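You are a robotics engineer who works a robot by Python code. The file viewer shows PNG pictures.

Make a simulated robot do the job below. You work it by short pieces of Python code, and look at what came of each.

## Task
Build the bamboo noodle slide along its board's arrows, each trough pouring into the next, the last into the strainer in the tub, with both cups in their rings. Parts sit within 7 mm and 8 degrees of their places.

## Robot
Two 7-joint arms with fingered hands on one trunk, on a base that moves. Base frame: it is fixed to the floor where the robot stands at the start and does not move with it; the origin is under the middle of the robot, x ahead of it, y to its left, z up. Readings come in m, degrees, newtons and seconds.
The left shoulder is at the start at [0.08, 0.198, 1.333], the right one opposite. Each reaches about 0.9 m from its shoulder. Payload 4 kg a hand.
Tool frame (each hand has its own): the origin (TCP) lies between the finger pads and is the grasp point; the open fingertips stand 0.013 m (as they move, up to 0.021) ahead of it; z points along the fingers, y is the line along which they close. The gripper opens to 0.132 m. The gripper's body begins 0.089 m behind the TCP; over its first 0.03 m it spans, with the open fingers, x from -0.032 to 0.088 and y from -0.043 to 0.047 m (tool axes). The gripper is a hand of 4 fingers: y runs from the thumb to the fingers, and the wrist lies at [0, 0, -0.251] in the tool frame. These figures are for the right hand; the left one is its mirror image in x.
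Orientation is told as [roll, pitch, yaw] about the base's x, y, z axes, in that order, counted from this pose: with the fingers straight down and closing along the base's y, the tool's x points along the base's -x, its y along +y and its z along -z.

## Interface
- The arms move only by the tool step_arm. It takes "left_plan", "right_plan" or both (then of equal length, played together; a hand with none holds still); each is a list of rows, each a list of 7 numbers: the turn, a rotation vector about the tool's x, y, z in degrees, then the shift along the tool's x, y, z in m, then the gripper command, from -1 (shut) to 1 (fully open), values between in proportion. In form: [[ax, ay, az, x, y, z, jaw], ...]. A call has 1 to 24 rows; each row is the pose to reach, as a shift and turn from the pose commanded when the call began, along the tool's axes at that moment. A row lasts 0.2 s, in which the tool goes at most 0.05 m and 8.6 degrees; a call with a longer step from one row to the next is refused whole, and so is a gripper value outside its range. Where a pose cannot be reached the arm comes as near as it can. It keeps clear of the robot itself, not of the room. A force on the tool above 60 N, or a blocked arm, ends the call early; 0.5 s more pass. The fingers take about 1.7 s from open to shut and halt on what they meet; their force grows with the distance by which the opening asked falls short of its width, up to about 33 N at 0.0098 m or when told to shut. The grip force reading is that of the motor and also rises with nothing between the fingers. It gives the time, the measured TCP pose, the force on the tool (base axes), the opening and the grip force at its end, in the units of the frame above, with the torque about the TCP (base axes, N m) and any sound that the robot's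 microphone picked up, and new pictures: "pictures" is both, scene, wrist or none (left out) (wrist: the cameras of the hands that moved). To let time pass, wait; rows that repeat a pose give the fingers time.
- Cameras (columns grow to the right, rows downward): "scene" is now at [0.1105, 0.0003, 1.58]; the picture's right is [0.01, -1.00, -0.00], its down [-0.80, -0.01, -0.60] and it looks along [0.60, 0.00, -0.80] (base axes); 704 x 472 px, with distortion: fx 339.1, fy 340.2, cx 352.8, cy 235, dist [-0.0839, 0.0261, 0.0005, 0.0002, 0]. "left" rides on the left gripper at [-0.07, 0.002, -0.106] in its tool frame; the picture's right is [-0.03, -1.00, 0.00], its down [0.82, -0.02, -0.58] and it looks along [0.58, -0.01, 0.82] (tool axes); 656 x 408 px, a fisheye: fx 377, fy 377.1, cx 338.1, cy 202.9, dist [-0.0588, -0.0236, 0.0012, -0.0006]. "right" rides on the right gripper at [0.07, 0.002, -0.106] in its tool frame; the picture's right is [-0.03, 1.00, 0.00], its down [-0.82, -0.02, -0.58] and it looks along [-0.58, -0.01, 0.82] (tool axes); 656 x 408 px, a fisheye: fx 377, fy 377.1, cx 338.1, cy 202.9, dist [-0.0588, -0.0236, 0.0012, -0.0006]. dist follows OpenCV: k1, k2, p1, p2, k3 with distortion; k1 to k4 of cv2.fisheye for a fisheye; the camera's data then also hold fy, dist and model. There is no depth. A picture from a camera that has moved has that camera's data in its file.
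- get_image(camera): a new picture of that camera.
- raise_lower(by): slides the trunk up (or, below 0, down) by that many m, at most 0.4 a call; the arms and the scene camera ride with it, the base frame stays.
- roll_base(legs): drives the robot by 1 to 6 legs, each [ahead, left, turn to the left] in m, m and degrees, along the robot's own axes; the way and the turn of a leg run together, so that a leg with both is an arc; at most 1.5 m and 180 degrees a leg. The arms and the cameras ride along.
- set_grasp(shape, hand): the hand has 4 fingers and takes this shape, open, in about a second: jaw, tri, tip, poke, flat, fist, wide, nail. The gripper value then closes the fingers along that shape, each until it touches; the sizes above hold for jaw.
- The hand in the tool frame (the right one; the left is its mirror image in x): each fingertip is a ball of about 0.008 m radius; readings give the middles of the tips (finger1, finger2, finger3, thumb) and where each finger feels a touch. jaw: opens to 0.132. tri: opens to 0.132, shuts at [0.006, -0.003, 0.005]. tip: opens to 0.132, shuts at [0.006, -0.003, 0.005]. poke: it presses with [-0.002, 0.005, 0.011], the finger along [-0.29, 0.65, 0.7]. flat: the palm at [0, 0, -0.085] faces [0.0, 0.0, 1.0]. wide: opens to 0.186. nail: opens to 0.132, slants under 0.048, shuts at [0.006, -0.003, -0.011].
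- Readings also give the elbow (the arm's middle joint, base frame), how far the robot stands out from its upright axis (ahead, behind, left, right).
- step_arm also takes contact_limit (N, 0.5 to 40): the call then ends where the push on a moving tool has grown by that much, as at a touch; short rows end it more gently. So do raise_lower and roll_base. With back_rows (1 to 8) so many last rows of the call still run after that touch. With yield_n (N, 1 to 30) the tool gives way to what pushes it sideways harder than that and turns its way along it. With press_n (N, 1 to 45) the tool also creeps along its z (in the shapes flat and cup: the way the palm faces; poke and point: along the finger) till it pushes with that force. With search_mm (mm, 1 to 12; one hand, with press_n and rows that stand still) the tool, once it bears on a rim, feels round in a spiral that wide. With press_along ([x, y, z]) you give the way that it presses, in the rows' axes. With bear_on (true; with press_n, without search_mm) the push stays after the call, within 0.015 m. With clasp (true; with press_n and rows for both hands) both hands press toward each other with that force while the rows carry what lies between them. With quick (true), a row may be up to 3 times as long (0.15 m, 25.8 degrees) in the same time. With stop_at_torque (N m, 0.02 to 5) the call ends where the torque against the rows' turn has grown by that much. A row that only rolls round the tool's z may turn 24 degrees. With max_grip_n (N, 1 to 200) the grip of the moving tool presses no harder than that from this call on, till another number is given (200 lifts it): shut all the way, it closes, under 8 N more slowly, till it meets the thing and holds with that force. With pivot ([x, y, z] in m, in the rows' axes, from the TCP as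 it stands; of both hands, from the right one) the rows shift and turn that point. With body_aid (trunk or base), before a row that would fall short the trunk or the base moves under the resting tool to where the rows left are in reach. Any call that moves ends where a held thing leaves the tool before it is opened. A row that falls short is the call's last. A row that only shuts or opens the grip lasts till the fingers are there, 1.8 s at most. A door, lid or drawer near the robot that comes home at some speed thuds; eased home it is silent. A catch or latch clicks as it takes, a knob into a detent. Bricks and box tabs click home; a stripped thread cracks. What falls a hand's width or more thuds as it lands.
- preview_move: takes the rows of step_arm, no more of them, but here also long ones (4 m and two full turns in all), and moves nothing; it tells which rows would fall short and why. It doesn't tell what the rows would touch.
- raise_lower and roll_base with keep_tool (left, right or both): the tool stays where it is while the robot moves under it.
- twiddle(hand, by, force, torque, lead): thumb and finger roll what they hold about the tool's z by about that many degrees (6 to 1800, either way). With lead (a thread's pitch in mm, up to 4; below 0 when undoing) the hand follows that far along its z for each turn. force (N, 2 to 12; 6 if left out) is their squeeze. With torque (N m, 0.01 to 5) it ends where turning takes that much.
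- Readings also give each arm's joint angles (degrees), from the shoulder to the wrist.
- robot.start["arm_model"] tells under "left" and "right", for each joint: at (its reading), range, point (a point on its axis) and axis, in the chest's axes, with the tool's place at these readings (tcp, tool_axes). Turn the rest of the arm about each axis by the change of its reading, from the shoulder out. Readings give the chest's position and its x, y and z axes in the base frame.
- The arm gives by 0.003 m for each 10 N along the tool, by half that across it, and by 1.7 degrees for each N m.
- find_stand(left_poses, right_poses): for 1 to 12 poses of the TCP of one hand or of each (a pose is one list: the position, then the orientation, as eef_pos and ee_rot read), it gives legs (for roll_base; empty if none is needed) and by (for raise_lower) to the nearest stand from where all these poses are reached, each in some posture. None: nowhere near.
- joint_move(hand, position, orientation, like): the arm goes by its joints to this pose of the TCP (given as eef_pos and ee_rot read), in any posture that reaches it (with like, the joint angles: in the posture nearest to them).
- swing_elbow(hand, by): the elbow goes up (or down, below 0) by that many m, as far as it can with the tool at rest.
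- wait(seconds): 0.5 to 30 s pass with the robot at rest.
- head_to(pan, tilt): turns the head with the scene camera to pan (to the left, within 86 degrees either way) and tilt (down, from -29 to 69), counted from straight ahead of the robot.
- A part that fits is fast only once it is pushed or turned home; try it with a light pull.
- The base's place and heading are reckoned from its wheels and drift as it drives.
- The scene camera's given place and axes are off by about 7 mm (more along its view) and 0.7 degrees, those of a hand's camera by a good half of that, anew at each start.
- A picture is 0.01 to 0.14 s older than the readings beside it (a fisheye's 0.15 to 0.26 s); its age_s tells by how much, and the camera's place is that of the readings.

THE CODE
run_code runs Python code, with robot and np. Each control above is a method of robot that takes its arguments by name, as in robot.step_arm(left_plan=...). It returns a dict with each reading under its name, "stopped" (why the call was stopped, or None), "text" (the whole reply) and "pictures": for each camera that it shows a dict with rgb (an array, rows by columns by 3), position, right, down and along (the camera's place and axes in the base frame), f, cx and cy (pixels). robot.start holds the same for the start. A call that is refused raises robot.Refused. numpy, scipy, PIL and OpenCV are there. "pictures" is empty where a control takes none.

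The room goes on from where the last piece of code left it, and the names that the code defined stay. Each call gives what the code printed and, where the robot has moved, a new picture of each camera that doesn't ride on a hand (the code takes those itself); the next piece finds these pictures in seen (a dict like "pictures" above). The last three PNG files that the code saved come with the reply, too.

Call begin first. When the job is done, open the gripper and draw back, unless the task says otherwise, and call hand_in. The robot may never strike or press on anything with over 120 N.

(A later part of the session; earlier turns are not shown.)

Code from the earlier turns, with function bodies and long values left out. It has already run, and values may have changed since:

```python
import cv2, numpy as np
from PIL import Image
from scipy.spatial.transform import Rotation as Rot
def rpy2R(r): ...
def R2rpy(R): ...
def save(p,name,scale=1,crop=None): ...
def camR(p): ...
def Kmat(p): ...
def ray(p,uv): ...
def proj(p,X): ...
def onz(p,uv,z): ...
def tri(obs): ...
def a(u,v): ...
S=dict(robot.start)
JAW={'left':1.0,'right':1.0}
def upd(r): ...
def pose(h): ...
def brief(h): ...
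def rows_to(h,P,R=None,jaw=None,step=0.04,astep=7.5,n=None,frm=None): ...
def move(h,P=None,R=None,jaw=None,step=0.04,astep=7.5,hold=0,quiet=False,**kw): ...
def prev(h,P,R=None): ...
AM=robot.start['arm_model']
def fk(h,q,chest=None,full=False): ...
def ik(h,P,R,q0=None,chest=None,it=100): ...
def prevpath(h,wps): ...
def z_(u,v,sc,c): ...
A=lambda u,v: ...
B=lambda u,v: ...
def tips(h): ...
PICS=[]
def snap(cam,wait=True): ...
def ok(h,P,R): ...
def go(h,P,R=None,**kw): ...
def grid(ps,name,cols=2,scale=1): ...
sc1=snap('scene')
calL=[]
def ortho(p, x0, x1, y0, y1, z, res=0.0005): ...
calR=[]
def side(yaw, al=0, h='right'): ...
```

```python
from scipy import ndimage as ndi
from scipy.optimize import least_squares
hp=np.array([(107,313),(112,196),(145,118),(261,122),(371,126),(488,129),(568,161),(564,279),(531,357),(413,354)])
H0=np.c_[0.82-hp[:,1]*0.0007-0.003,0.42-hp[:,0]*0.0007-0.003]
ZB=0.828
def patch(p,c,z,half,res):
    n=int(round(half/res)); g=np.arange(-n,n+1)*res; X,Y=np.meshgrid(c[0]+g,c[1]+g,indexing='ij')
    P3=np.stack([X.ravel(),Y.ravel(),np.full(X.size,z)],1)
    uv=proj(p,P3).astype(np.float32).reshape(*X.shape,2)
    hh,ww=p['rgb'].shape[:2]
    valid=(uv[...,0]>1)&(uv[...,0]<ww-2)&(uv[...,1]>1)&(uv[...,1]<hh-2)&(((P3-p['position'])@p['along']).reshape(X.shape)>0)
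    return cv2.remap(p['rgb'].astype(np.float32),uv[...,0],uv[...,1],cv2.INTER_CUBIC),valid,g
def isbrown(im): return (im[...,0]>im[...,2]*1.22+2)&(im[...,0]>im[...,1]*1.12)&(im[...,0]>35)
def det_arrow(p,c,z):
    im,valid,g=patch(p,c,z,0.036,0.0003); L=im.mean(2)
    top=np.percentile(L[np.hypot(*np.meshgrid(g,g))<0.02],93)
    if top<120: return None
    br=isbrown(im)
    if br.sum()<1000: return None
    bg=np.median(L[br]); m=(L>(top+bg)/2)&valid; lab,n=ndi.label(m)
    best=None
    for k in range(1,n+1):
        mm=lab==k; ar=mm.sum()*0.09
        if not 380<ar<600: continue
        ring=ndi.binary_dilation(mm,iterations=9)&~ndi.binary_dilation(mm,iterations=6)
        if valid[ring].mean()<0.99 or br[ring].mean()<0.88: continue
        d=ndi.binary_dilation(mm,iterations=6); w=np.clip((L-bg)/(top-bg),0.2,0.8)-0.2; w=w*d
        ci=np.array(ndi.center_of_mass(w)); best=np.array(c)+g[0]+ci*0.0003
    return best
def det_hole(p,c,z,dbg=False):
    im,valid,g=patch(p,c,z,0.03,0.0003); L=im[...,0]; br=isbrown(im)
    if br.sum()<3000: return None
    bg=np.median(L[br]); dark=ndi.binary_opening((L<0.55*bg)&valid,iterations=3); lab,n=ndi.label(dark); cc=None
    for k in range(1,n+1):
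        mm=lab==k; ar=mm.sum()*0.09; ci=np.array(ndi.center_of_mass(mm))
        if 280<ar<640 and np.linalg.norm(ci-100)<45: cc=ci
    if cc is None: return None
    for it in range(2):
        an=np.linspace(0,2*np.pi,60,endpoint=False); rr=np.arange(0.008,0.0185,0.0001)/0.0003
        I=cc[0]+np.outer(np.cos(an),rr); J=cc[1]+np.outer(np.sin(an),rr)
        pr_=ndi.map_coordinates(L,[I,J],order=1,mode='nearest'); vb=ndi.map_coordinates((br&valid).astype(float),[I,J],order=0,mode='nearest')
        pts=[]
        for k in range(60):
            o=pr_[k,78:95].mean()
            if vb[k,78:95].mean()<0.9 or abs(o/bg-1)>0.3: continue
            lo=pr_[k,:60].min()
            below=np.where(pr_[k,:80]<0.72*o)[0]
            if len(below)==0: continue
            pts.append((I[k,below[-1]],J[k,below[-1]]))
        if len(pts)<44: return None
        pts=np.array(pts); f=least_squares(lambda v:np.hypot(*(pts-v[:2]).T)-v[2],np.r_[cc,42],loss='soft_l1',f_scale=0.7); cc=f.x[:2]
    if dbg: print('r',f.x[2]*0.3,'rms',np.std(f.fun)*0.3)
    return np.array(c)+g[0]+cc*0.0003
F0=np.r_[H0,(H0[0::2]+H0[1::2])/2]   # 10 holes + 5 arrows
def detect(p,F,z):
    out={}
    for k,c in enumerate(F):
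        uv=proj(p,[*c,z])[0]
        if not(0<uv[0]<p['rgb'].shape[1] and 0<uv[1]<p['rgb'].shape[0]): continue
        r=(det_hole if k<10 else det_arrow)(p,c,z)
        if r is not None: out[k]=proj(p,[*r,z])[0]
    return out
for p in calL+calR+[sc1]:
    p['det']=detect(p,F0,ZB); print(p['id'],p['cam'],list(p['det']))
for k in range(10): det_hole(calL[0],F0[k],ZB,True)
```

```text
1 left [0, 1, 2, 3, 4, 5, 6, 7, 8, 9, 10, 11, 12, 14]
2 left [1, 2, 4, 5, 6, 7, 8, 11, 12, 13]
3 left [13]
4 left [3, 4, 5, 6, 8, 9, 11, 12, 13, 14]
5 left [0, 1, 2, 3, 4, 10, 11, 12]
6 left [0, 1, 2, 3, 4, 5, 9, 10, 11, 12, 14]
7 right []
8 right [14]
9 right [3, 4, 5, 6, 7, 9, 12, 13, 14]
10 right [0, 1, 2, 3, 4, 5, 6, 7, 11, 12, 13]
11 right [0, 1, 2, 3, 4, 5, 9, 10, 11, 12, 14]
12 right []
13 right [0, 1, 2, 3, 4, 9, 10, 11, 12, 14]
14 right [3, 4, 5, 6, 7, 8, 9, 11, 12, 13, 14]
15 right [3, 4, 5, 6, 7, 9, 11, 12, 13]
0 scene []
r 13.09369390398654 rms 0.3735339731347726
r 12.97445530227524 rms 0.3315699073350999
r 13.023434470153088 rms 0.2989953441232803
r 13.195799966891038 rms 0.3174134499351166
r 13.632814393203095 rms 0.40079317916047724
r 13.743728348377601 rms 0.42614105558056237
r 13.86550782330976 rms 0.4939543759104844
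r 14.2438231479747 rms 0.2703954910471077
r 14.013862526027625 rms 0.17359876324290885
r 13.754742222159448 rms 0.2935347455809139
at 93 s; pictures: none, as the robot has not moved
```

```python
def isbrown(im): return (im[...,0]>im[...,2]*1.13+1)&(im[...,0]>im[...,1]*1.07)&(im[...,0]>35)
for p in calL+calR+[sc1]:
    p['det']=detect(p,F0,ZB); print(p['id'],p['cam'],list(p['det']))
MOUNT={'left':np.zeros(6),'right':np.zeros(6),'scene':np.zeros(6)}
def adj(p,m,n=None):
    # m: mount correction in camera axes (rot, trans); n: pose noise about TCP in base axes
    R=camR(p); pos=p['position']+R@m[3:]; R=R@Rot.from_rotvec(m[:3]).as_matrix()
    q=dict(p)
    if n is not None:
        c=p['tcp'][0] if 'tcp' in p else p['position']; Rn=Rot.from_rotvec(n[:3]).as_matrix()
        pos=c+Rn@(pos-c)+n[3:]; R=Rn@R
        if 'tcp' in p: q['tcp']=(c+n[3:],Rn@p['tcp'][1])
    q.update(position=pos,right=R[:,0],down=R[:,1],along=R[:,2]); return q
use=[p for p in calL+calR if len(p['det'])>=3]
def unpack(v): return v[:30].reshape(15,2),v[30],{'left':v[31:37],'right':v[37:43]},v[43:].reshape(-1,6)
def res(v):
    F,z,M,N=unpack(v); out=[]
    for p,n in zip(use,N):
        q=adj(p,M[p['cam']],n); ks=list(p['det'])
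        e=proj(q,np.c_[F[ks],np.full(len(ks),z)])-np.array([p['det'][k] for k in ks])
        out.append((e/np.array([0.5 if k<10 else 0.2 for k in ks])[:,None]).ravel())
    for n in N: out.append(np.r_[n[:3]/np.radians(0.2),n[3:]/0.001])
    for m in M.values(): out.append(np.r_[m[:3]/np.radians(0.4),m[3:]/0.003])
    return np.concatenate(out)
f=least_squares(res,np.r_[F0.ravel(),ZB,np.zeros(12+6*len(use))],x_scale=0.001,loss='soft_l1',f_scale=2)
F,z,M,N=unpack(f.x); print('z',z,'rms',np.std(f.fun)); print(F)
sd=np.sqrt(np.diag(np.linalg.inv(f.jac.T@f.jac)))
for h in M: print(h,np.degrees(M[h][:3]),M[h][3:]*1000)
print('sd',sd[30]*1000,np.degrees(sd[31:34]),sd[34:37]*1000,np.degrees(sd[37:40]),sd[40:43]*1000)
print(np.c_[np.degrees(N[:,:3]),N[:,3:]*1000].round(2))
d=F[1:10:2]-F[0:10:2]; print(np.linalg.norm(d,axis=1),np.degrees(np.arctan2(d[:,1],d[:,0])),(F[10:]-(F[1:10:2]+F[0:10:2])/2)*1000)
```

```text
1 left [0, 1, 2, 3, 4, 5, 6, 7, 8, 9, 10, 11, 12, 14]
2 left [1, 2, 4, 5, 6, 7, 8, 11, 12, 13]
3 left [13]
4 left [3, 4, 5, 6, 8, 9, 11, 12, 13, 14]
5 left [0, 1, 2, 3, 4, 10, 11, 12]
6 left [0, 1, 2, 3, 4, 5, 9, 10, 11, 12, 14]
7 right []
8 right [14]
9 right [3, 4, 5, 6, 7, 9, 12, 13, 14]
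10 right [0, 1, 2, 3, 4, 5, 6, 7, 11, 12, 13]
11 right [0, 1, 2, 3, 4, 5, 9, 10, 11, 12, 14]
12 right []
13 right [0, 1, 2, 3, 4, 9, 10, 11, 12, 14]
14 right [3, 4, 5, 6, 7, 8, 9, 11, 12, 13, 14]
15 right [3, 4, 5, 6, 7, 9, 11, 12, 13]
0 scene []
z 0.8363963184236026 rms 0.5763992949479719
[[0.6058 0.3438]
 [0.6855 0.3405]
 [0.7396 0.3182]
 [0.7365 0.2382]
 [0.7334 0.1634]
 [0.7302 0.0836]
 [0.708  0.0297]
 [0.6282 0.0329]
 [0.5744 0.0553]
 [0.5777 0.1347]
 [0.6462 0.3436]
 [0.7383 0.2788]
 [0.732  0.1236]
 [0.6674 0.0318]
 [0.5755 0.0964]]
left [-0.4612  0.0041  0.2641] [1.6031 1.4911 4.0855]
right [ 0.1911  0.1822 -0.0781] [-2.3845  4.5297  2.0459]
sd 1.6879545431483014 [0.1395 0.141  0.1928] [0.8143 1.0006 1.6717] [0.1137 0.1409 0.187 ] [0.8219 0.8946 1.6067]
[[ 0.02 -0.01  0.08 -0.17  0.01 -0.1 ]
 [-0.02 -0.02 -0.03  0.21 -0.59  0.07]
 [-0.14  0.05 -0.02 -0.48 -1.38 -0.01]
 [ 0.1   0.01 -0.05 -0.12  0.41 -0.41]
 [ 0.06 -0.06 -0.02  0.92  0.1   0.36]
 [ 0.05 -0.03 -0.01 -0.4  -0.34  0.15]
 [-0.02  0.07 -0.04  0.2   0.88 -0.44]
 [ 0.04  0.05  0.18  0.02 -0.23  0.47]
 [ 0.04  0.04  0.05  0.27  0.41  0.38]
 [ 0.02 -0.09 -0.06 -0.4  -0.39 -0.12]
 [ 0.09 -0.02  0.02  0.02  1.05 -0.35]]
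[0.0798 0.08   0.0799 0.0798 0.0795] [ -2.3437 -92.1933 -92.3509 177.678   87.6424] [[ 0.5329  1.512 ]
 [ 0.2373  0.6215]
 [ 0.1619  0.1193]
 [-0.7376  0.4452]
 [-0.5779  1.3696]]
at 93 s; pictures: none, as the robot has not moved
```

```python
MOUNT.update(M); ZB=float(z)
HB=np.array([(0,0),(.08,0),(.135,-.02),(.135,-.10),(.135,-.175),(.135,-.255),(.115,-.31),(.035,-.31),(-.02,-.29),(-.02,-.21)])
def R2(a): return np.array([[np.cos(a),-np.sin(a)],[np.sin(a),np.cos(a)]])
f2=least_squares(lambda v:(HB@R2(v[2]).T+v[:2]-F[:10]).ravel(),[.6,.34,0]); BP=f2.x; print(BP,np.degrees(BP[2]),(f2.fun*1000).round(1))
FB=(F-BP[:2])@R2(BP[2]); print(FB.round(4))
def cal(p): return adj(p,MOUNT[p['cam']])
for p,n in zip(use,N): p['n']=n
def best(p): return adj(p,MOUNT[p['cam']],p.get('n'))
grid([ortho(best(p),0.62,0.84,-0.52,-0.10,ZB,0.0006) for p in (calR[0],calR[1],calL[2],calR[2])],'a.png')
save(calR[0],'b.png',4,(190,100,570,408)); save(calR[1],'c.png',4,(110,120,470,408))
```

```text
[ 0.6057  0.3438 -0.0404] -2.313077248127244 [-0.1  0.1  0.1  0.1  0.2  0.2  0.1  0.3  0.1  0.1  0.2 -0.   0.2 -0.3 -0.  -0.3 -0.4 -0.4 -0.4  0.1]
[[ 0.0001 -0.0001]
 [ 0.0799 -0.0001]
 [ 0.1348 -0.0202]
 [ 0.135  -0.1003]
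 [ 0.1349 -0.1751]
 [ 0.1348 -0.255 ]
 [ 0.1148 -0.3098]
 [ 0.035  -0.3097]
 [-0.0196 -0.2896]
 [-0.0196 -0.2101]
 [ 0.0404  0.0014]
 [ 0.1351 -0.0596]
 [ 0.135  -0.2149]
 [ 0.0742 -0.3093]
 [-0.0202 -0.2485]]
at 93 s; pictures: a.png, b.png, c.png
```

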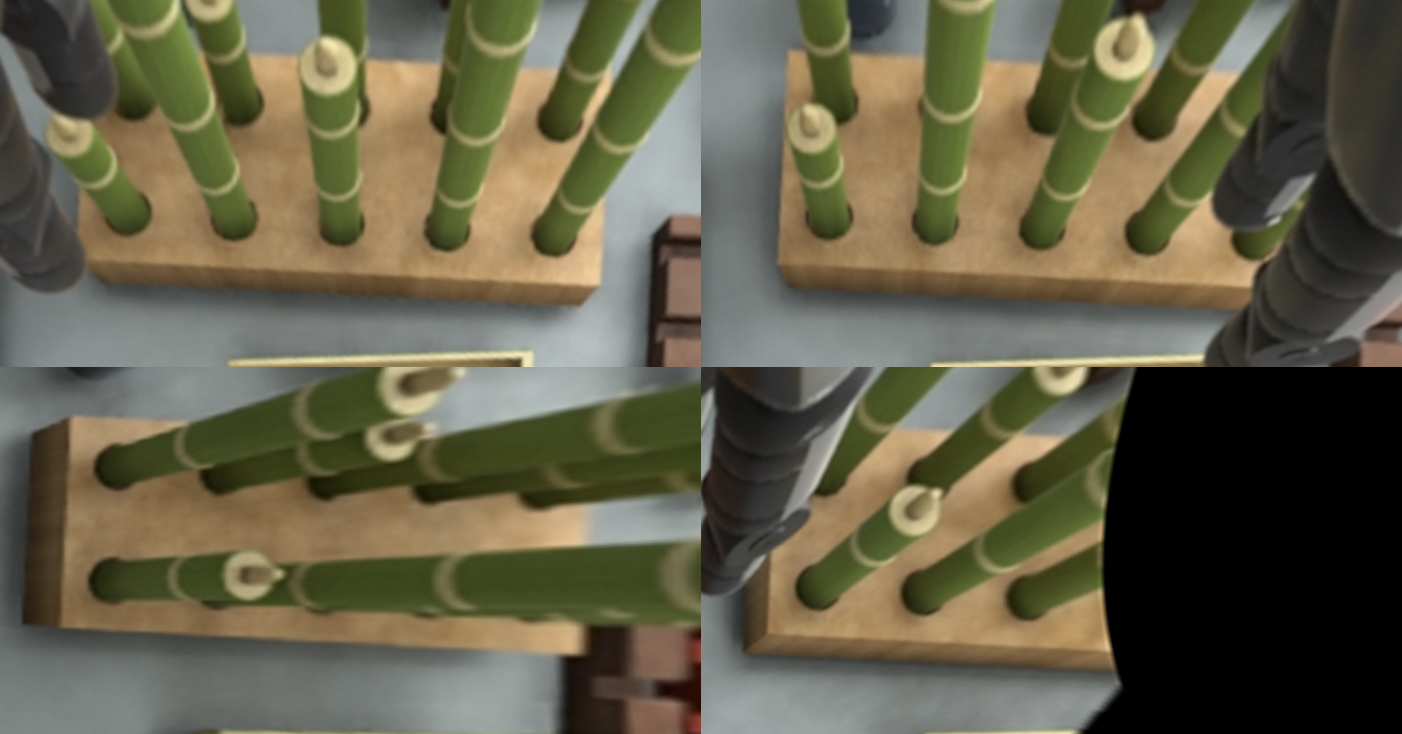

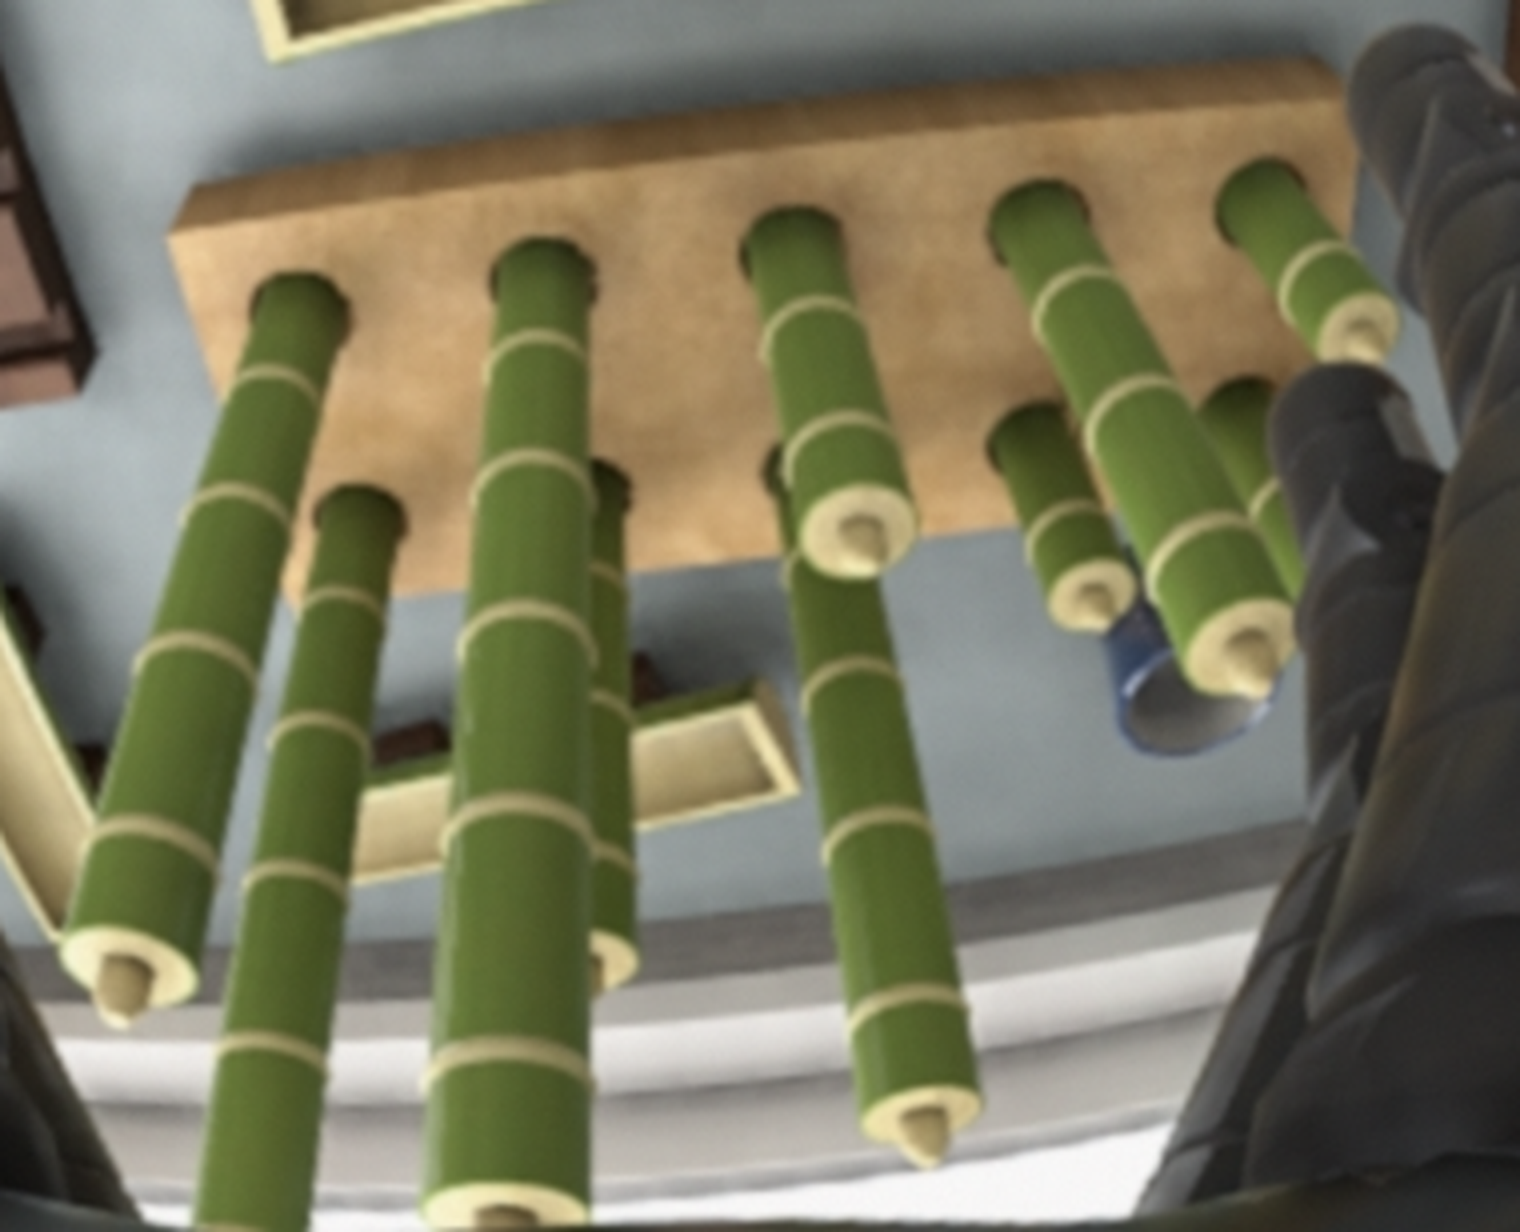

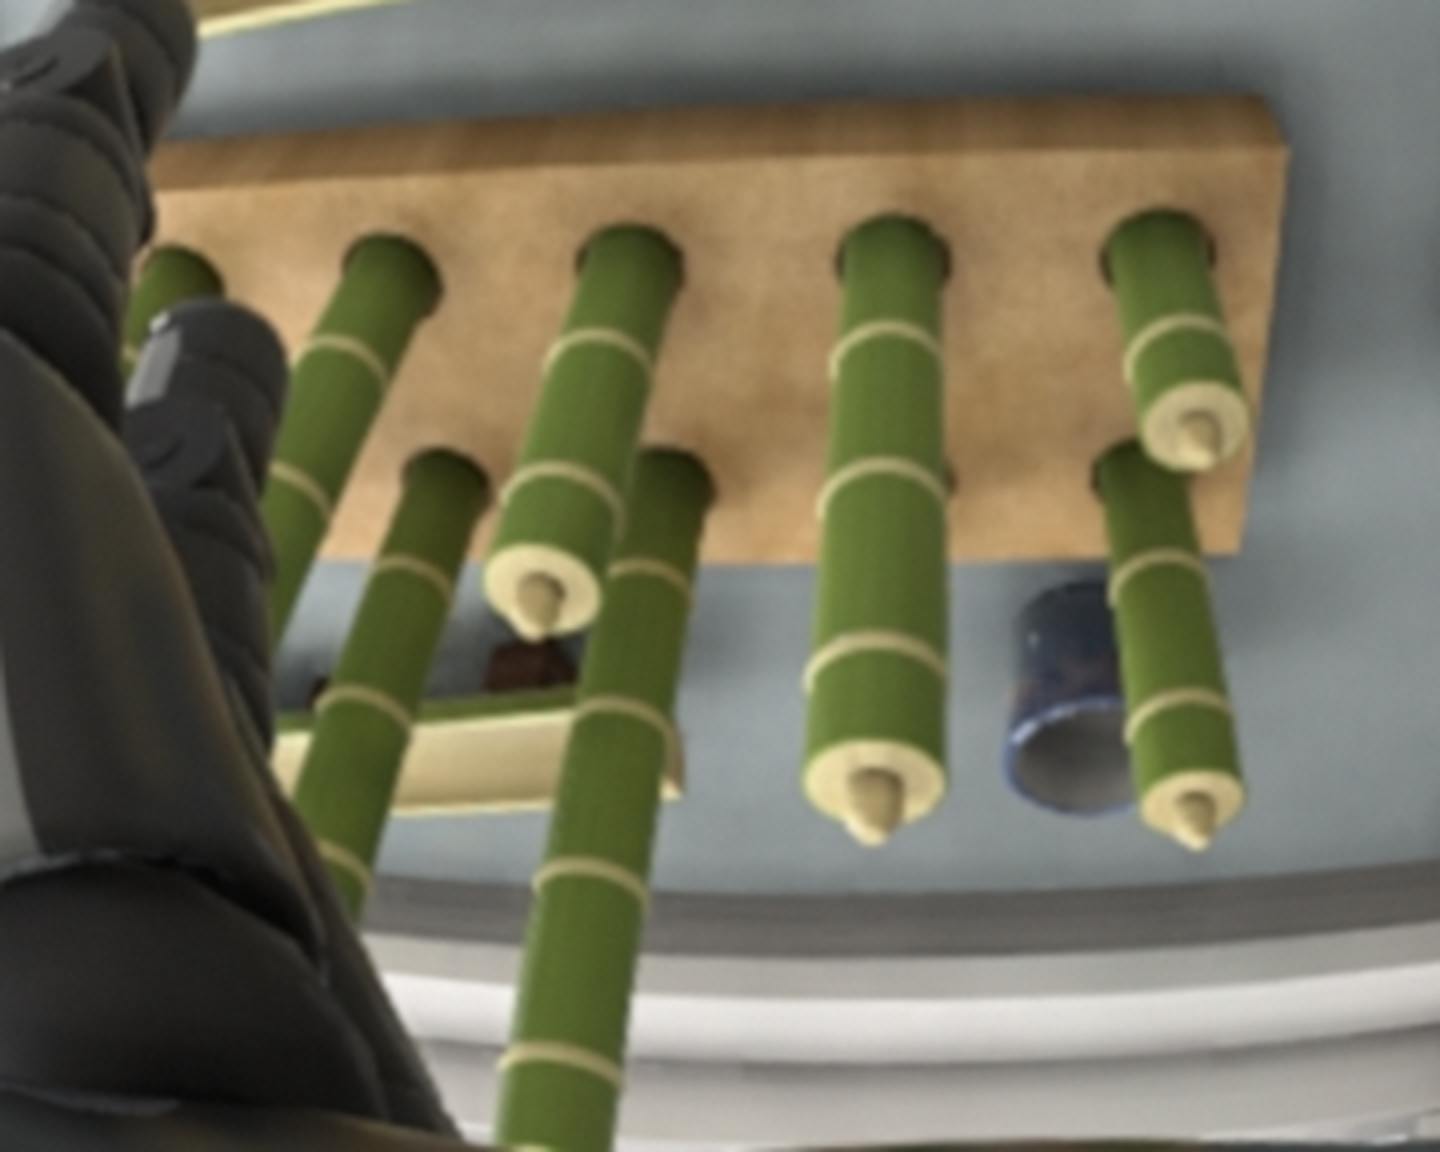

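```python
c7,c8,c3=best(calR[0]),best(calR[1]),best(calL[2])
Z7=lambda u,v:z_(u,v,4,(190,100)); Z8=lambda u,v:z_(u,v,4,(110,120)); Z3=lambda u,v:z_(u,v,5,(150,210))
print('F1 top',tri([(c7,Z7(1358,330)),(c8,Z8(1194,427)),(c3,Z3(975,497))]))
print('F2 top',tri([(c7,Z7(1238,648)),(c8,Z8(875,782))]))
print('F3 top',tri([(c7,Z7(859,532)),(c8,Z8(542,590))]))
print('B1 top',tri([(c8,Z8(1193,803)),(c3,Z3(1355,689))]))
print('B2 top',tri([(c7,Z7(1091,596)),(c3,Z3(1260,678))]))
print('F1 base',tri([(c7,Z7(1262,204)),(c8,Z8(1159,259)),(c3,Z3(972,262))]))
print('F2 base',tri([(c7,Z7(1040,227)),(c8,Z8(894,264))]))
print('F3 base',tri([(c7,Z7(793,253)),(c8,Z8(630,272))]))
print('F4 base',tri([(c7,Z7(544,283)),(c8,Z8(393,282))]))
print('corner',tri([(c7,Z7(1365,98)),(c8,Z8(1289,150)),(c3,Z3(839,152))]))
print('corner bottom',tri([(c7,Z7(1312,58)),(c8,Z8(1265,96)),(c3,Z3(848,66))]))
print('corner2',tri([(c8,Z8(1241,553)),(c3,Z3(1438,178))]))
print(onz(c7,[Z7(300,315),Z7(360,521),Z7(1033,442),Z7(170,236)],ZB), onz(c8,[Z8(1140,478),Z8(668,490),Z8(445,488)],ZB))
# pole diameter
for (a1,b1),zz in [((Z8(805,782),Z8(946,782)),0.99),((Z8(484,582),Z8(601,598)),0.945)]:
    print(np.linalg.norm(np.diff(onz(c8,[a1,b1],zz),axis=0)))
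def sols(h,P,R,n=40,chest=None):
    rng=np.random.default_rng(0); lo,hi=np.array(AM[h]['range']).T; out=[]
    for _ in range(n):
        q0=rng.uniform(lo,hi); q0[:4]=[0,rng.uniform(-20,30),40,40]
        q,e=ik(h,np.array(P),R,q0,chest)
        if e<5e-4 and not any(np.abs(q[4:]-o[4:]).max()<40 for o in out): out.append(q)
    return out
for P,R in [([0.70,-0.37,1.0],side(-2,0)),([0.70,-0.18,0.88],side(-2,15)),([0.74,0.32,0.98],side(35,0)),([0.6,0.34,0.98],side(45,0)),([0.575,0.055,0.89],side(20,15))]:
    print(P); [print('   ',q.round(0)) for q in sols('right',P,R,16)]
```

```text
F1 top (array([ 0.7136, -0.1751,  0.8962]), [[-0.7, -1.0], [1.4, -0.8], [1.3, 1.3]])
F2 top (array([ 0.7114, -0.2404,  0.9885]), [[-0.4, -1.0], [0.3, 1.1]])
F3 top (array([ 0.7059, -0.3043,  0.9453]), [[-0.3, -0.9], [0.2, 1.0]])
B1 top (array([ 0.7835, -0.1787,  0.9414]), [[0.4, -1.4], [0.8, 1.0]])
B2 top (array([ 0.7802, -0.2428,  0.8971]), [[0.2, -1.7], [1.1, 0.9]])
F1 base (array([ 0.714 , -0.1744,  0.8306]), [[-0.5, -1.5], [1.2, -0.3], [1.4, 1.2]])
F2 base (array([ 0.709 , -0.24  ,  0.8355]), [[-0.3, -1.0], [0.2, 1.1]])
F3 base (array([ 0.7056, -0.3047,  0.8357]), [[-0.2, -0.8], [0.2, 0.8]])
F4 base (array([ 0.7027, -0.368 ,  0.8356]), [[-0.1, -0.5], [0.1, 0.5]])
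corner (array([ 0.6855, -0.1427,  0.8307]), [[-0.6, -1.7], [1.3, -0.1], [1.7, 1.2]])
corner bottom (array([ 0.6864, -0.1439,  0.8   ]), [[0.4, -1.8], [-0.0, -0.0], [1.7, 0.9]])
corner2 (array([ 0.8144, -0.1495,  0.8301]), [[0.5, -1.4], [1.1, 1.1]])
[[ 0.6994 -0.432   0.8364]
 [ 0.7686 -0.4356  0.8364]
 [ 0.7784 -0.244   0.8364]
 [ 0.6695 -0.4588  0.8364]] [[ 0.7795 -0.1807  0.8364]
 [ 0.7742 -0.3078  0.8364]
 [ 0.7702 -0.3723  0.8364]]
0.02286742247536149
0.022888536427559635
[0.7, -0.37, 1.0]
    [  56.   -4.    3.   83. -101.   64.  152.]
    [ 56. -13.  22.  70. 115. -65.   4.]
[0.7, -0.18, 0.88]
    [ 22. -10. -17.  96. -82.  23. 155.]
    [ 22. -22.   6.  84. 111. -23. -16.]
    [ 22. -46.  82.   8. 155. -40. -54.]
[0.74, 0.32, 0.98]
    [-47.  16. -14.  73.  34.  21.  47.]
    [ -47.   -5.   58.    3. -149.  -41.  -96.]
[0.6, 0.34, 0.98]
    [-61.   2. -14.  90.  47.  22.  33.]
    [ -61.  -28.   78.    3. -143.  -45.  -98.]
[0.575, 0.055, 0.89]
    [-44. -28. -13. 105.  62.  28.  22.]
    [ -44.  -47.   26.   82. -110.  -30. -136.]
at 93 s; pictures: none, as the robot has not moved
```

```python
for P,R in [([0.76,0.14,1.03],side(0,65)),([0.72,0.12,1.03],[0,-5,100]),([0.67,0.15,1.0],[0,0,20])]:
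    go('right',P,R,quiet=True)
go('right',[0.67,0.15,0.93],[0,0,20],jaw=-0.5)
calR.append(snap('right'))
move('right',[0.67,0.15,0.865],[0,0,20])
r=move('right',[0.67,0.15,0.835],[0,0,20],step=0.002,contact_limit=3); print(r['text'])
r=upd(robot.wait(seconds=1)); print(brief('right'),S['right_fingertips'])
Pt,Rt=pose('right'); print('tips low',(np.array(S['right_fingertips'])@Rt.T+Pt)[:,2]-0.008)
ptouch=snap('right')
move('right',[0.67,0.15,0.93],[0,0,20])
grid([calR[-1],ptouch],'a.png')
```

```text
right pos [0.6707, 0.1508, 0.9315] rot [0.0, 0.3, 19.8] F [0.5, -0.4, 0.8] T [-0.01, 0.02, 0.03] w 0.0977 g 0.1 q [-32.4, 7.1, 36.1, 58.6, 134.7, 127.6, 56.9] stop None
right pos [0.6725, 0.1514, 0.8639] rot [0.0, 0.4, 20.2] F [0.6, 0.4, -0.3] T [0.02, 0.0, -0.02] w 0.0329 g 0.1 q [-32.5, 11.8, 25.0, 54.9, 143.3, 112.2, 65.3] stop None
right pos [0.6697, 0.1516, 0.8521] rot [-0.2, 0.2, 20.3] F [-0.1, -0.3, 0.2] T [0.01, 0.0, 0.05] w 0.0332 g 0.0 q [-32.5, 12.2, 23.3, 54.4, 144.7, 109.4, 66.6] stop stopped in row 8 (right hand): the force on the tool changed by as much as was asked; the commanded pose now lies on the row's line, as far along as the tool got
t: 104.8
left_eef_pos: [0.6219, 0.5188, 1.1]
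left_ee_rot: [-0.1, -10.1, 90.0]
left_ft_force: [-1.1, 0.5, 0.1]
left_ft_torque: [0.02, 0.02, 0.02]
left_width: 0.1316
left_grip_force: 0.0
left_shape: jaw
left_fingertips: [[-0.0178, 0.074, 0.0051], [0.0182, 0.0743, 0.0041], [0.0174, -0.0732, 0.0042], [-0.0178, -0.0736, 0.0049]]
left_joint angles: [27.8, -22.6, 88.1, 54.2, 106.2, 152.7, -96.0]
left_elbow: [0.3676, 0.343, 1.23]
right_eef_pos: [0.6697, 0.1516, 0.8521]
right_ee_rot: [-0.2, 0.2, 20.3]
right_ft_force: [-0.1, -0.3, 0.2]
right_ft_torque: [0.01, 0.0, 0.05]
right_width: 0.0332
right_grip_force: 0.0
right_shape: jaw
right_fingertips: [[0.018, 0.0241, 0.0051], [-0.0183, 0.0237, 0.0055], [-0.0179, -0.024, 0.0049], [0.0177, -0.0234, 0.0047]]
right_joint angles: [-32.5, 12.2, 23.3, 54.4, 144.7, 109.4, 66.6]
right_elbow: [0.4092, -0.0149, 1.1426]
right joints allow a turn about the tool's z of: [100.0, -240.0]
trunk travel left (down, up): [-0.83, 0.01]
robot x, y, heading: [0.1957, 0.1008, -0.2]
stands out: [0.526, 0.275, 0.494, 0.29]
chest position: [0.1972, 0.1002, 1.4196]
chest axes: [[1.0, -0.0055, -0.0023], [0.0055, 1.0, -0.0012], [0.0023, 0.0012, 1.0]]
head pan, tilt: [-0.1, 60.0]
stops so far: 1
stopped in row 8 (right hand): the force on the tool changed by as much as was asked; the commanded pose now lies on the row's line, as far along as the tool got
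right pos [0.6693, 0.1515, 0.8523] rot [-0.2, 0.1, 20.3] F [0.0, -0.5, 0.1] T [0.0, 0.02, -0.02] w 0.0332 g 0.2 q [-32.5, 12.1, 23.3, 54.4, 144.7, 109.4, 66.6] stop None [[0.018, 0.0241, 0.0051], [-0.0183, 0.0237, 0.0055], [-0.0179, -0.024, 0.0049], [0.0177, -0.0234, 0.0047]]
tips low [0.8391 0.8387 0.8395 0.8397]
right pos [0.6716, 0.1473, 0.9298] rot [0.1, -0.4, 19.8] F [-0.1, 0.1, 0.1] T [0.0, -0.01, -0.02] w 0.0332 g 0.0 q [-32.1, 6.6, 35.2, 60.5, 134.8, 127.2, 56.7] stop None
at 107 s; pictures: scene, a.png
```

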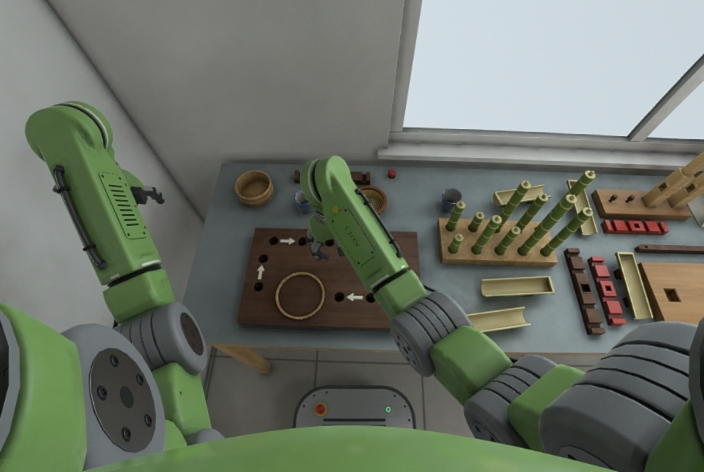

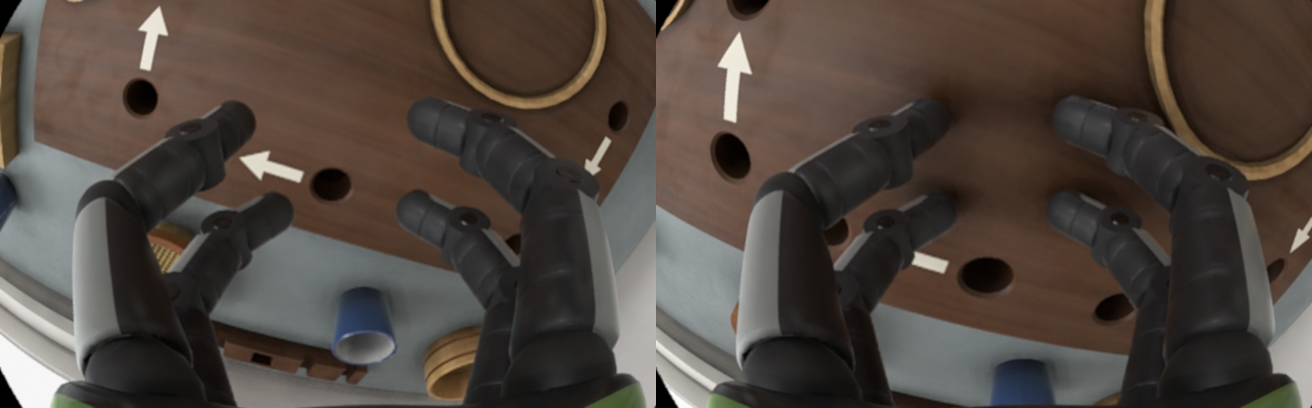

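```python
calR.append(ptouch)
for p in calL+calR:
    p.pop('n',None); p['det']=detect(cal(p),F,ZB); print(p['id'],list(p['det']),end='; ')
use=[p for p in calL+calR if len(p['det'])>=3]
tie=[[(calR[0],Z7(1358,330)),(calR[1],Z8(1194,427)),(calL[2],Z3(975,497))],
     [(calR[0],Z7(1365,98)),(calR[1],Z8(1289,150)),(calL[2],Z3(839,152))],
     [(calR[1],Z8(1241,553)),(calL[2],Z3(1438,178))]]
def res2(v): return np.r_[res(v),(v[30]-0.8385)/0.001]
f=least_squares(res2,np.r_[F.ravel(),ZB,M['left'],M['right'],np.zeros(6*len(use))],x_scale=0.001,loss='soft_l1',f_scale=2)
F,z,M,N=unpack(f.x); print('\nz',z,'rms',np.std(f.fun))
for h in M: print(h,np.degrees(M[h][:3]),M[h][3:]*1000)
print(np.c_[[p['id'] for p in use],np.degrees(N[:,:3]),N[:,3:]*1000].round(2))
MOUNT.update(M); ZB=float(z)
for p,n in zip(use,N): p['n']=n
f2=least_squares(lambda v:(HB@R2(v[2]).T+v[:2]-F[:10]).ravel(),[.6,.34,0]); BP=f2.x; print(BP,np.degrees(BP[2]),(f2.fun*1000).round(1))
FB=(F-BP[:2])@R2(BP[2])
def draw(p,pts=(),lines=(),scale=3,crop=None,col=(255,0,0)):
    im=p['rgb']; c=crop or (0,0,im.shape[1],im.shape[0]); c=[int(v) for v in c]
    im=np.array(Image.fromarray(im).crop(c).resize(((c[2]-c[0])*scale,(c[3]-c[1])*scale),Image.BICUBIC))
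    T=lambda X:((proj(p,X)-c[:2]+.5)*scale-.5)
    for X in lines: cv2.polylines(im,[np.round(np.clip(T(X),-1e4,1e4)*16).astype(np.int32)],False,col,1,cv2.LINE_AA,4)
    if len(pts):
        for u in T(np.array(pts)): cv2.drawMarker(im,tuple(int(round(k)) for k in np.clip(u,-1e4,1e4)),(0,255,255),cv2.MARKER_CROSS,9,1)
    return im
def circ(c,r,n=(0,0,1),k=48):
    n=np.array(n,float); n/=np.linalg.norm(n); a_=np.cross(n,[0.3,0.9,0.1]); a_/=np.linalg.norm(a_); b=np.cross(n,a_); t=np.linspace(0,2*np.pi,k+1)
    return np.array(c)+r*(np.outer(np.cos(t),a_)+np.outer(np.sin(t),b))
q=cal(ptouch); Pt,Rt=ptouch['tcp']
tp=np.array([[.018,.0238,.005],[-.018,.0238,.005],[-.018,-.0238,.005],[.018,-.0238,.005]])@Rt.T+Pt
save(draw(q,tp,[circ(t,0.008,t-q['position']) for t in tp],4,(200,70,480,260)),'a.png')
```

```text
1 [0, 1, 2, 3, 4, 5, 6, 7, 8, 9, 10, 11, 12, 14]; 2 [1, 2, 4, 5, 6, 7, 8, 11, 12, 13]; 3 [5, 6, 7, 8, 13]; 4 [2, 3, 4, 5, 6, 7, 8, 9, 11, 12, 13, 14]; 5 [0, 1, 2, 3, 4, 10, 11, 12]; 6 [0, 1, 2, 3, 4, 5, 9, 10, 11, 12, 14]; 7 [6, 7, 8, 13]; 8 [4, 7, 8, 14]; 9 [3, 4, 5, 6, 7, 9, 12, 13, 14]; 10 [0, 1, 2, 3, 4, 5, 6, 7, 11, 12, 13]; 11 [0, 1, 2, 3, 4, 5, 9, 10, 11, 12, 14]; 12 []; 13 [0, 1, 2, 3, 4, 9, 10, 11, 12, 14]; 14 [3, 4, 5, 6, 7, 8, 9, 11, 12, 13, 14]; 15 [3, 4, 5, 6, 7, 9, 11, 12, 13]; 16 [0, 4, 6, 12, 13]; 17 [4, 6, 13]; 
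z 0.8377178398827122 rms 0.5866158661763304
left [-0.4562  0.0819  0.0325] [1.3455 2.3864 3.3699]
right [ 0.2129  0.2635 -0.3161] [-2.463   5.1726  1.1484]
[[ 1.    0.02  0.03  0.06 -0.56 -0.26 -0.28]
 [ 2.    0.01 -0.01 -0.04  0.25 -0.72  0.08]
 [ 3.   -0.09  0.04  0.08  0.09 -0.69  0.4 ]
 [ 4.   -0.14  0.04 -0.02 -0.25 -1.11 -0.01]
 [ 5.    0.09  0.02 -0.04 -0.2   0.22 -0.47]
 [ 6.    0.07 -0.08 -0.01  1.15 -0.06  0.45]
 [ 7.   -0.08  0.19  0.09 -0.62 -0.02 -0.37]
 [ 8.    0.01 -0.08  0.12 -0.26  0.27  0.13]
 [ 9.    0.05 -0.06 -0.02 -0.01 -0.51  0.06]
 [10.   -0.01  0.07 -0.06  0.23  0.6  -0.54]
 [11.    0.05  0.08  0.17 -0.03 -0.23  0.33]
 [13.    0.04  0.11  0.05 -0.03  0.87  0.31]
 [14.    0.04 -0.1  -0.07 -0.34 -0.2  -0.19]
 [15.    0.16 -0.05  0.04  0.32  1.42 -0.17]
 [16.    0.09 -0.01  0.05  1.26  1.16  0.05]
 [17.   -0.02 -0.06 -0.12 -0.76 -0.46  1.05]]
[ 0.6047  0.3432 -0.0362] -2.073011332588302 [-0.2  0.3  0.2  0.3  0.3  0.4  0.1  0.3  0.3  0.1  0.2 -0.2  0.3 -0.4 -0.1 -0.4 -0.4 -0.4 -0.6  0. ]
at 107 s; pictures: a.png
```

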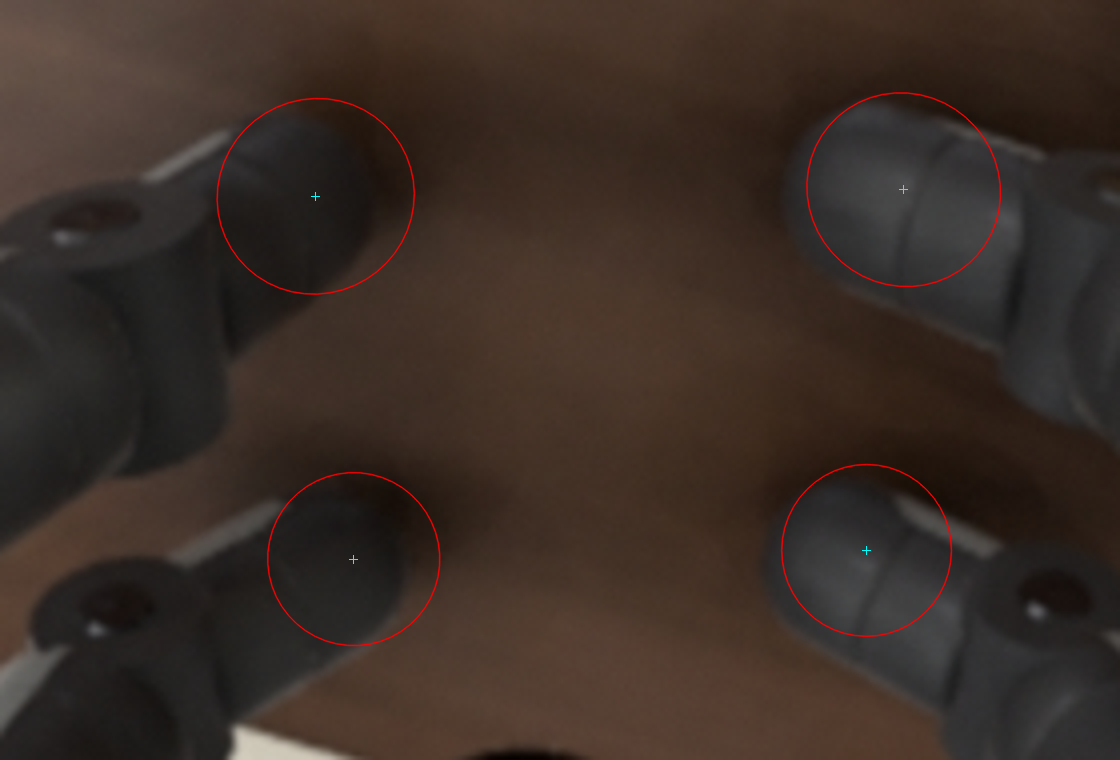

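```python
NOM={}
for h in('left','right'):
    ps_=[p for p in PICS if p['cam']==h]
    ts=np.array([p['tcp'][1].T@(p['position']-p['tcp'][0]) for p in ps_]); Rs=Rot.from_matrix(np.array([p['tcp'][1].T@camR(p) for p in ps_]))
    NOM[h]=(ts.mean(0),Rs.mean().as_matrix()); print(h,ts.mean(0),ts.std(0),np.degrees((Rs*Rs.mean().inv()).magnitude()).max())
# filtered commanded pose
EST={}
def meas(h): return np.array(S[h+'_eef_pos'],float), rpy2R(S[h+'_ee_rot'])
def est_reset(h): EST[h]=[*meas(h),1.0,1.0]
def pose(h): return EST[h][0].copy(),EST[h][1].copy()
def est_upd(h,P,R):
    p0,Rc,vp,vr=EST[h]; dist=np.linalg.norm(P-p0); ang=Rot.from_matrix(R@Rc.T).magnitude()
    vp+=vr*(dist*3)**2+0.02; vr+=0.02+0.3*ang*vr
    Pm,Rm=meas(h); kp=vp/(vp+1); kr=vr/(vr+1)
    if np.linalg.norm(Pm-P)>0.008: print('!! far from the commanded pose',h,(Pm-P).round(4))
    EST[h]=[P+kp*(Pm-P),Rot.from_rotvec(kr*Rot.from_matrix(Rm@R.T).as_rotvec()).as_matrix()@R,vp*(1-kp),vr*(1-kr)]
def move(h,P=None,R=None,jaw=None,step=0.04,astep=7.5,hold=0,quiet=False,filt=True,**kw):
    if R is not None and np.array(R).shape==(3,): R=rpy2R(R)
    p0,Rc=pose(h)
    if R is None: R=Rc
    P=p0 if P is None else np.array(P,float)
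    while True:
        p0,Rc=pose(h); rows=rows_to(h,P,R,jaw,step,astep)
        last=len(rows)+hold<=24
        rows=rows+[rows[-1]]*hold if last else rows[:min(24,len(rows)-1)]
        r=upd(robot.step_arm(**{h+'_plan':rows},**kw))
        if jaw is not None: JAW[h]=jaw
        Pe=p0+Rc@np.array(rows[-1][3:6]); Re=Rc@Rot.from_rotvec(rows[-1][:3],degrees=True).as_matrix()
        if r['stopped'] or 'press_n' in kw or 'yield_n' in kw: est_reset(h)
        elif filt and np.linalg.norm(Pe-p0)>1e-6: est_upd(h,Pe,Re)
        else: EST[h][0],EST[h][1]=Pe,Re
        if last or r['stopped']: break
    if not quiet or r['stopped']: print(brief(h))
    return r
def rel(h,d,**kw): return move(h,pose(h)[0]+np.array(d,float),**kw)
def jw(w): return float(np.clip(w/0.066-1,-1,1))
def grip(h,w=None,j=None,**kw):
    r=move(h,jaw=jw(w) if j is None else j,quiet=True,**kw); return r
def snap(cam,wait=True):
    if wait: upd(robot.wait(seconds=0.5))
    p=robot.get_image(camera=cam)['pictures'][cam]; p['cam']=cam
    if cam!='scene':
        Rt=camR(p)@NOM[cam][1].T; p['tcp']=(p['position']-Rt@NOM[cam][0],Rt); p['q']=list(S[cam+'_joint angles']); p['tips']=np.array(S[cam+'_fingertips']); p['est']=pose(cam)
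    p['base']=list(S['robot x, y, heading']); p['id']=len(PICS); PICS.append(p); return p
for h in('left','right'): est_reset(h)
go('right',[0.76,0.10,1.02],[0,-45,0]); go('left',[0.66,0.50,1.10],[0,-30,160])
tipP={'left':[],'right':[]}
for w in(0.03,0.07):
    for h in tipP:
        grip(h,w); tipP[h].append(snap(h))
grid(tipP['left']+tipP['right'],'a.png')
```

```text
left [-0.0698  0.0014 -0.1077] [0.0007 0.0008 0.0009] 0.22092773679737737
right [ 0.0694  0.001  -0.1059] [0.0011 0.0016 0.0006] 0.1832523450997672
right pos [0.7586, 0.1008, 1.0217] rot [0.1, -44.8, -0.2] F [-0.1, 0.2, 0.5] T [0.02, -0.02, 0.01] w 0.0332 g 0.1 q [-33.3, -9.0, 31.2, 91.0, 130.4, 88.7, 95.4] stop None
NOT OK left [0.66, 0.5, 1.1] left hand would fall short: row 6 (row 6: joint 4, 6 at its end (1 is at the shoulder); short by 0.005 m and 7.0 degrees; no clear posture reaches the last pose from here; it does with the base 0.0 m ahead and -0.1 to the left; it does with the tool turned by [12.0, -4.0, -7.0] degrees about the base axes; with body_aid the robot looks for a place from which the rows are in reach)
Traceback (most recent call last):
  File "code21", line 47, in <module>
    go('right',[0.76,0.10,1.02],[0,-45,0]); go('left',[0.66,0.50,1.10],[0,-30,160])
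                                            ~~^^^^^^^^^^^^^^^^^^^^^^^^^^^^^^^^^^^^^
  File "code11", line 16, in go
    raise RuntimeError('unreachable')
RuntimeError: unreachable
at 109 s; pictures: scene
```

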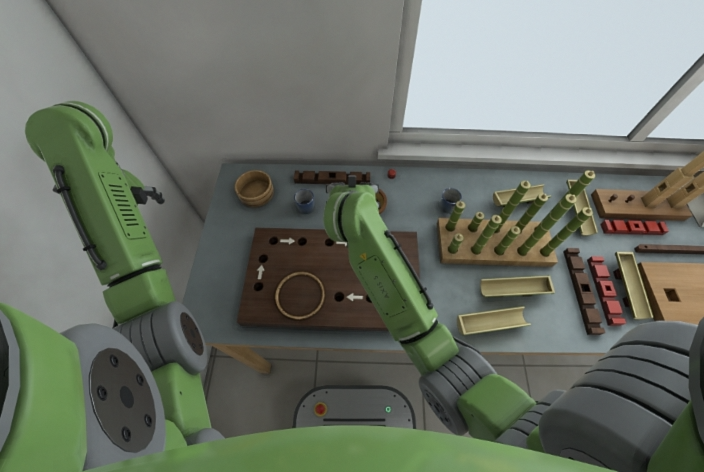

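```python
NOM['left']=(np.array([-0.07,0.002,-0.106]),NOM['left'][1]); NOM['right']=(np.array([0.07,0.002,-0.106]),NOM['right'][1])
print(NOM)
for p in PICS:
    if p['cam']!='scene':
        Rt=camR(p)@NOM[p['cam']][1].T; p['tcp']=(p['position']-Rt@NOM[p['cam']][0],Rt)
go('left',[0.66,0.50,1.10],[20,0,90])
tipP={'left':[],'right':[]}
for w in(0.03,0.07):
    for h in tipP:
        grip(h,w); tipP[h].append(snap(h))
def drawtips(p,sc=3,crop=(170,60,510,260)):
    q=cal(p); Pt,Rt=p['tcp']; tp=p['tips']@Rt.T+Pt
    return draw(q,tp,[circ(t,0.008,t-q['position']) for t in tp],sc,crop)
grid([drawtips(p,2) for p in tipP['left']+tipP['right']],'a.png')
for h in tipP:
    for p in tipP[h]: print(p['tips'].tolist(),p['tcp'][0],p['est'][0])
```

```text
{'left': (array([-0.07 ,  0.002, -0.106]), array([[-0.0246,  0.8159,  0.5777],
       [-0.9997, -0.0195, -0.0151],
       [-0.0011, -0.5779,  0.8161]])), 'right': (array([ 0.07 ,  0.002, -0.106]), array([[-0.0249, -0.8163, -0.577 ],
       [ 0.9997, -0.0203, -0.0144],
       [ 0.    , -0.5772,  0.8166]]))}
left pos [0.6576, 0.5003, 1.0988] rot [19.5, 0.1, 90.0] F [1.3, 0.5, -0.1] T [0.03, 0.01, 0.03] w 0.1316 g 0.0 q [24.0, 13.1, 84.7, 2.9, 96.0, 165.1, -102.0] stop None
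[[-0.0173, 0.0219, 0.005], [0.0183, 0.0217, 0.0049], [0.0182, -0.0223, 0.005], [-0.0176, -0.0224, 0.0056]] [0.6589 0.5005 1.1   ] [0.6588 0.5002 1.0994]
[[-0.018, 0.0434, 0.0038], [0.018, 0.0429, 0.0053], [0.0183, -0.0424, 0.0048], [-0.0185, -0.0434, 0.0039]] [0.659  0.5005 1.1   ] [0.6588 0.5002 1.0994]
[[0.0177, 0.0231, 0.0051], [-0.0182, 0.0223, 0.0054], [-0.0177, -0.0229, 0.005], [0.0183, -0.0231, 0.0054]] [0.7585 0.0999 1.0214] [0.7592 0.1004 1.0209]
[[0.0179, 0.0427, 0.0044], [-0.0182, 0.0431, 0.0049], [-0.0185, -0.0434, 0.0055], [0.0186, -0.0432, 0.0046]] [0.7585 0.0999 1.0214] [0.7592 0.1004 1.0209]
at 118 s; pictures: scene, a.png
```

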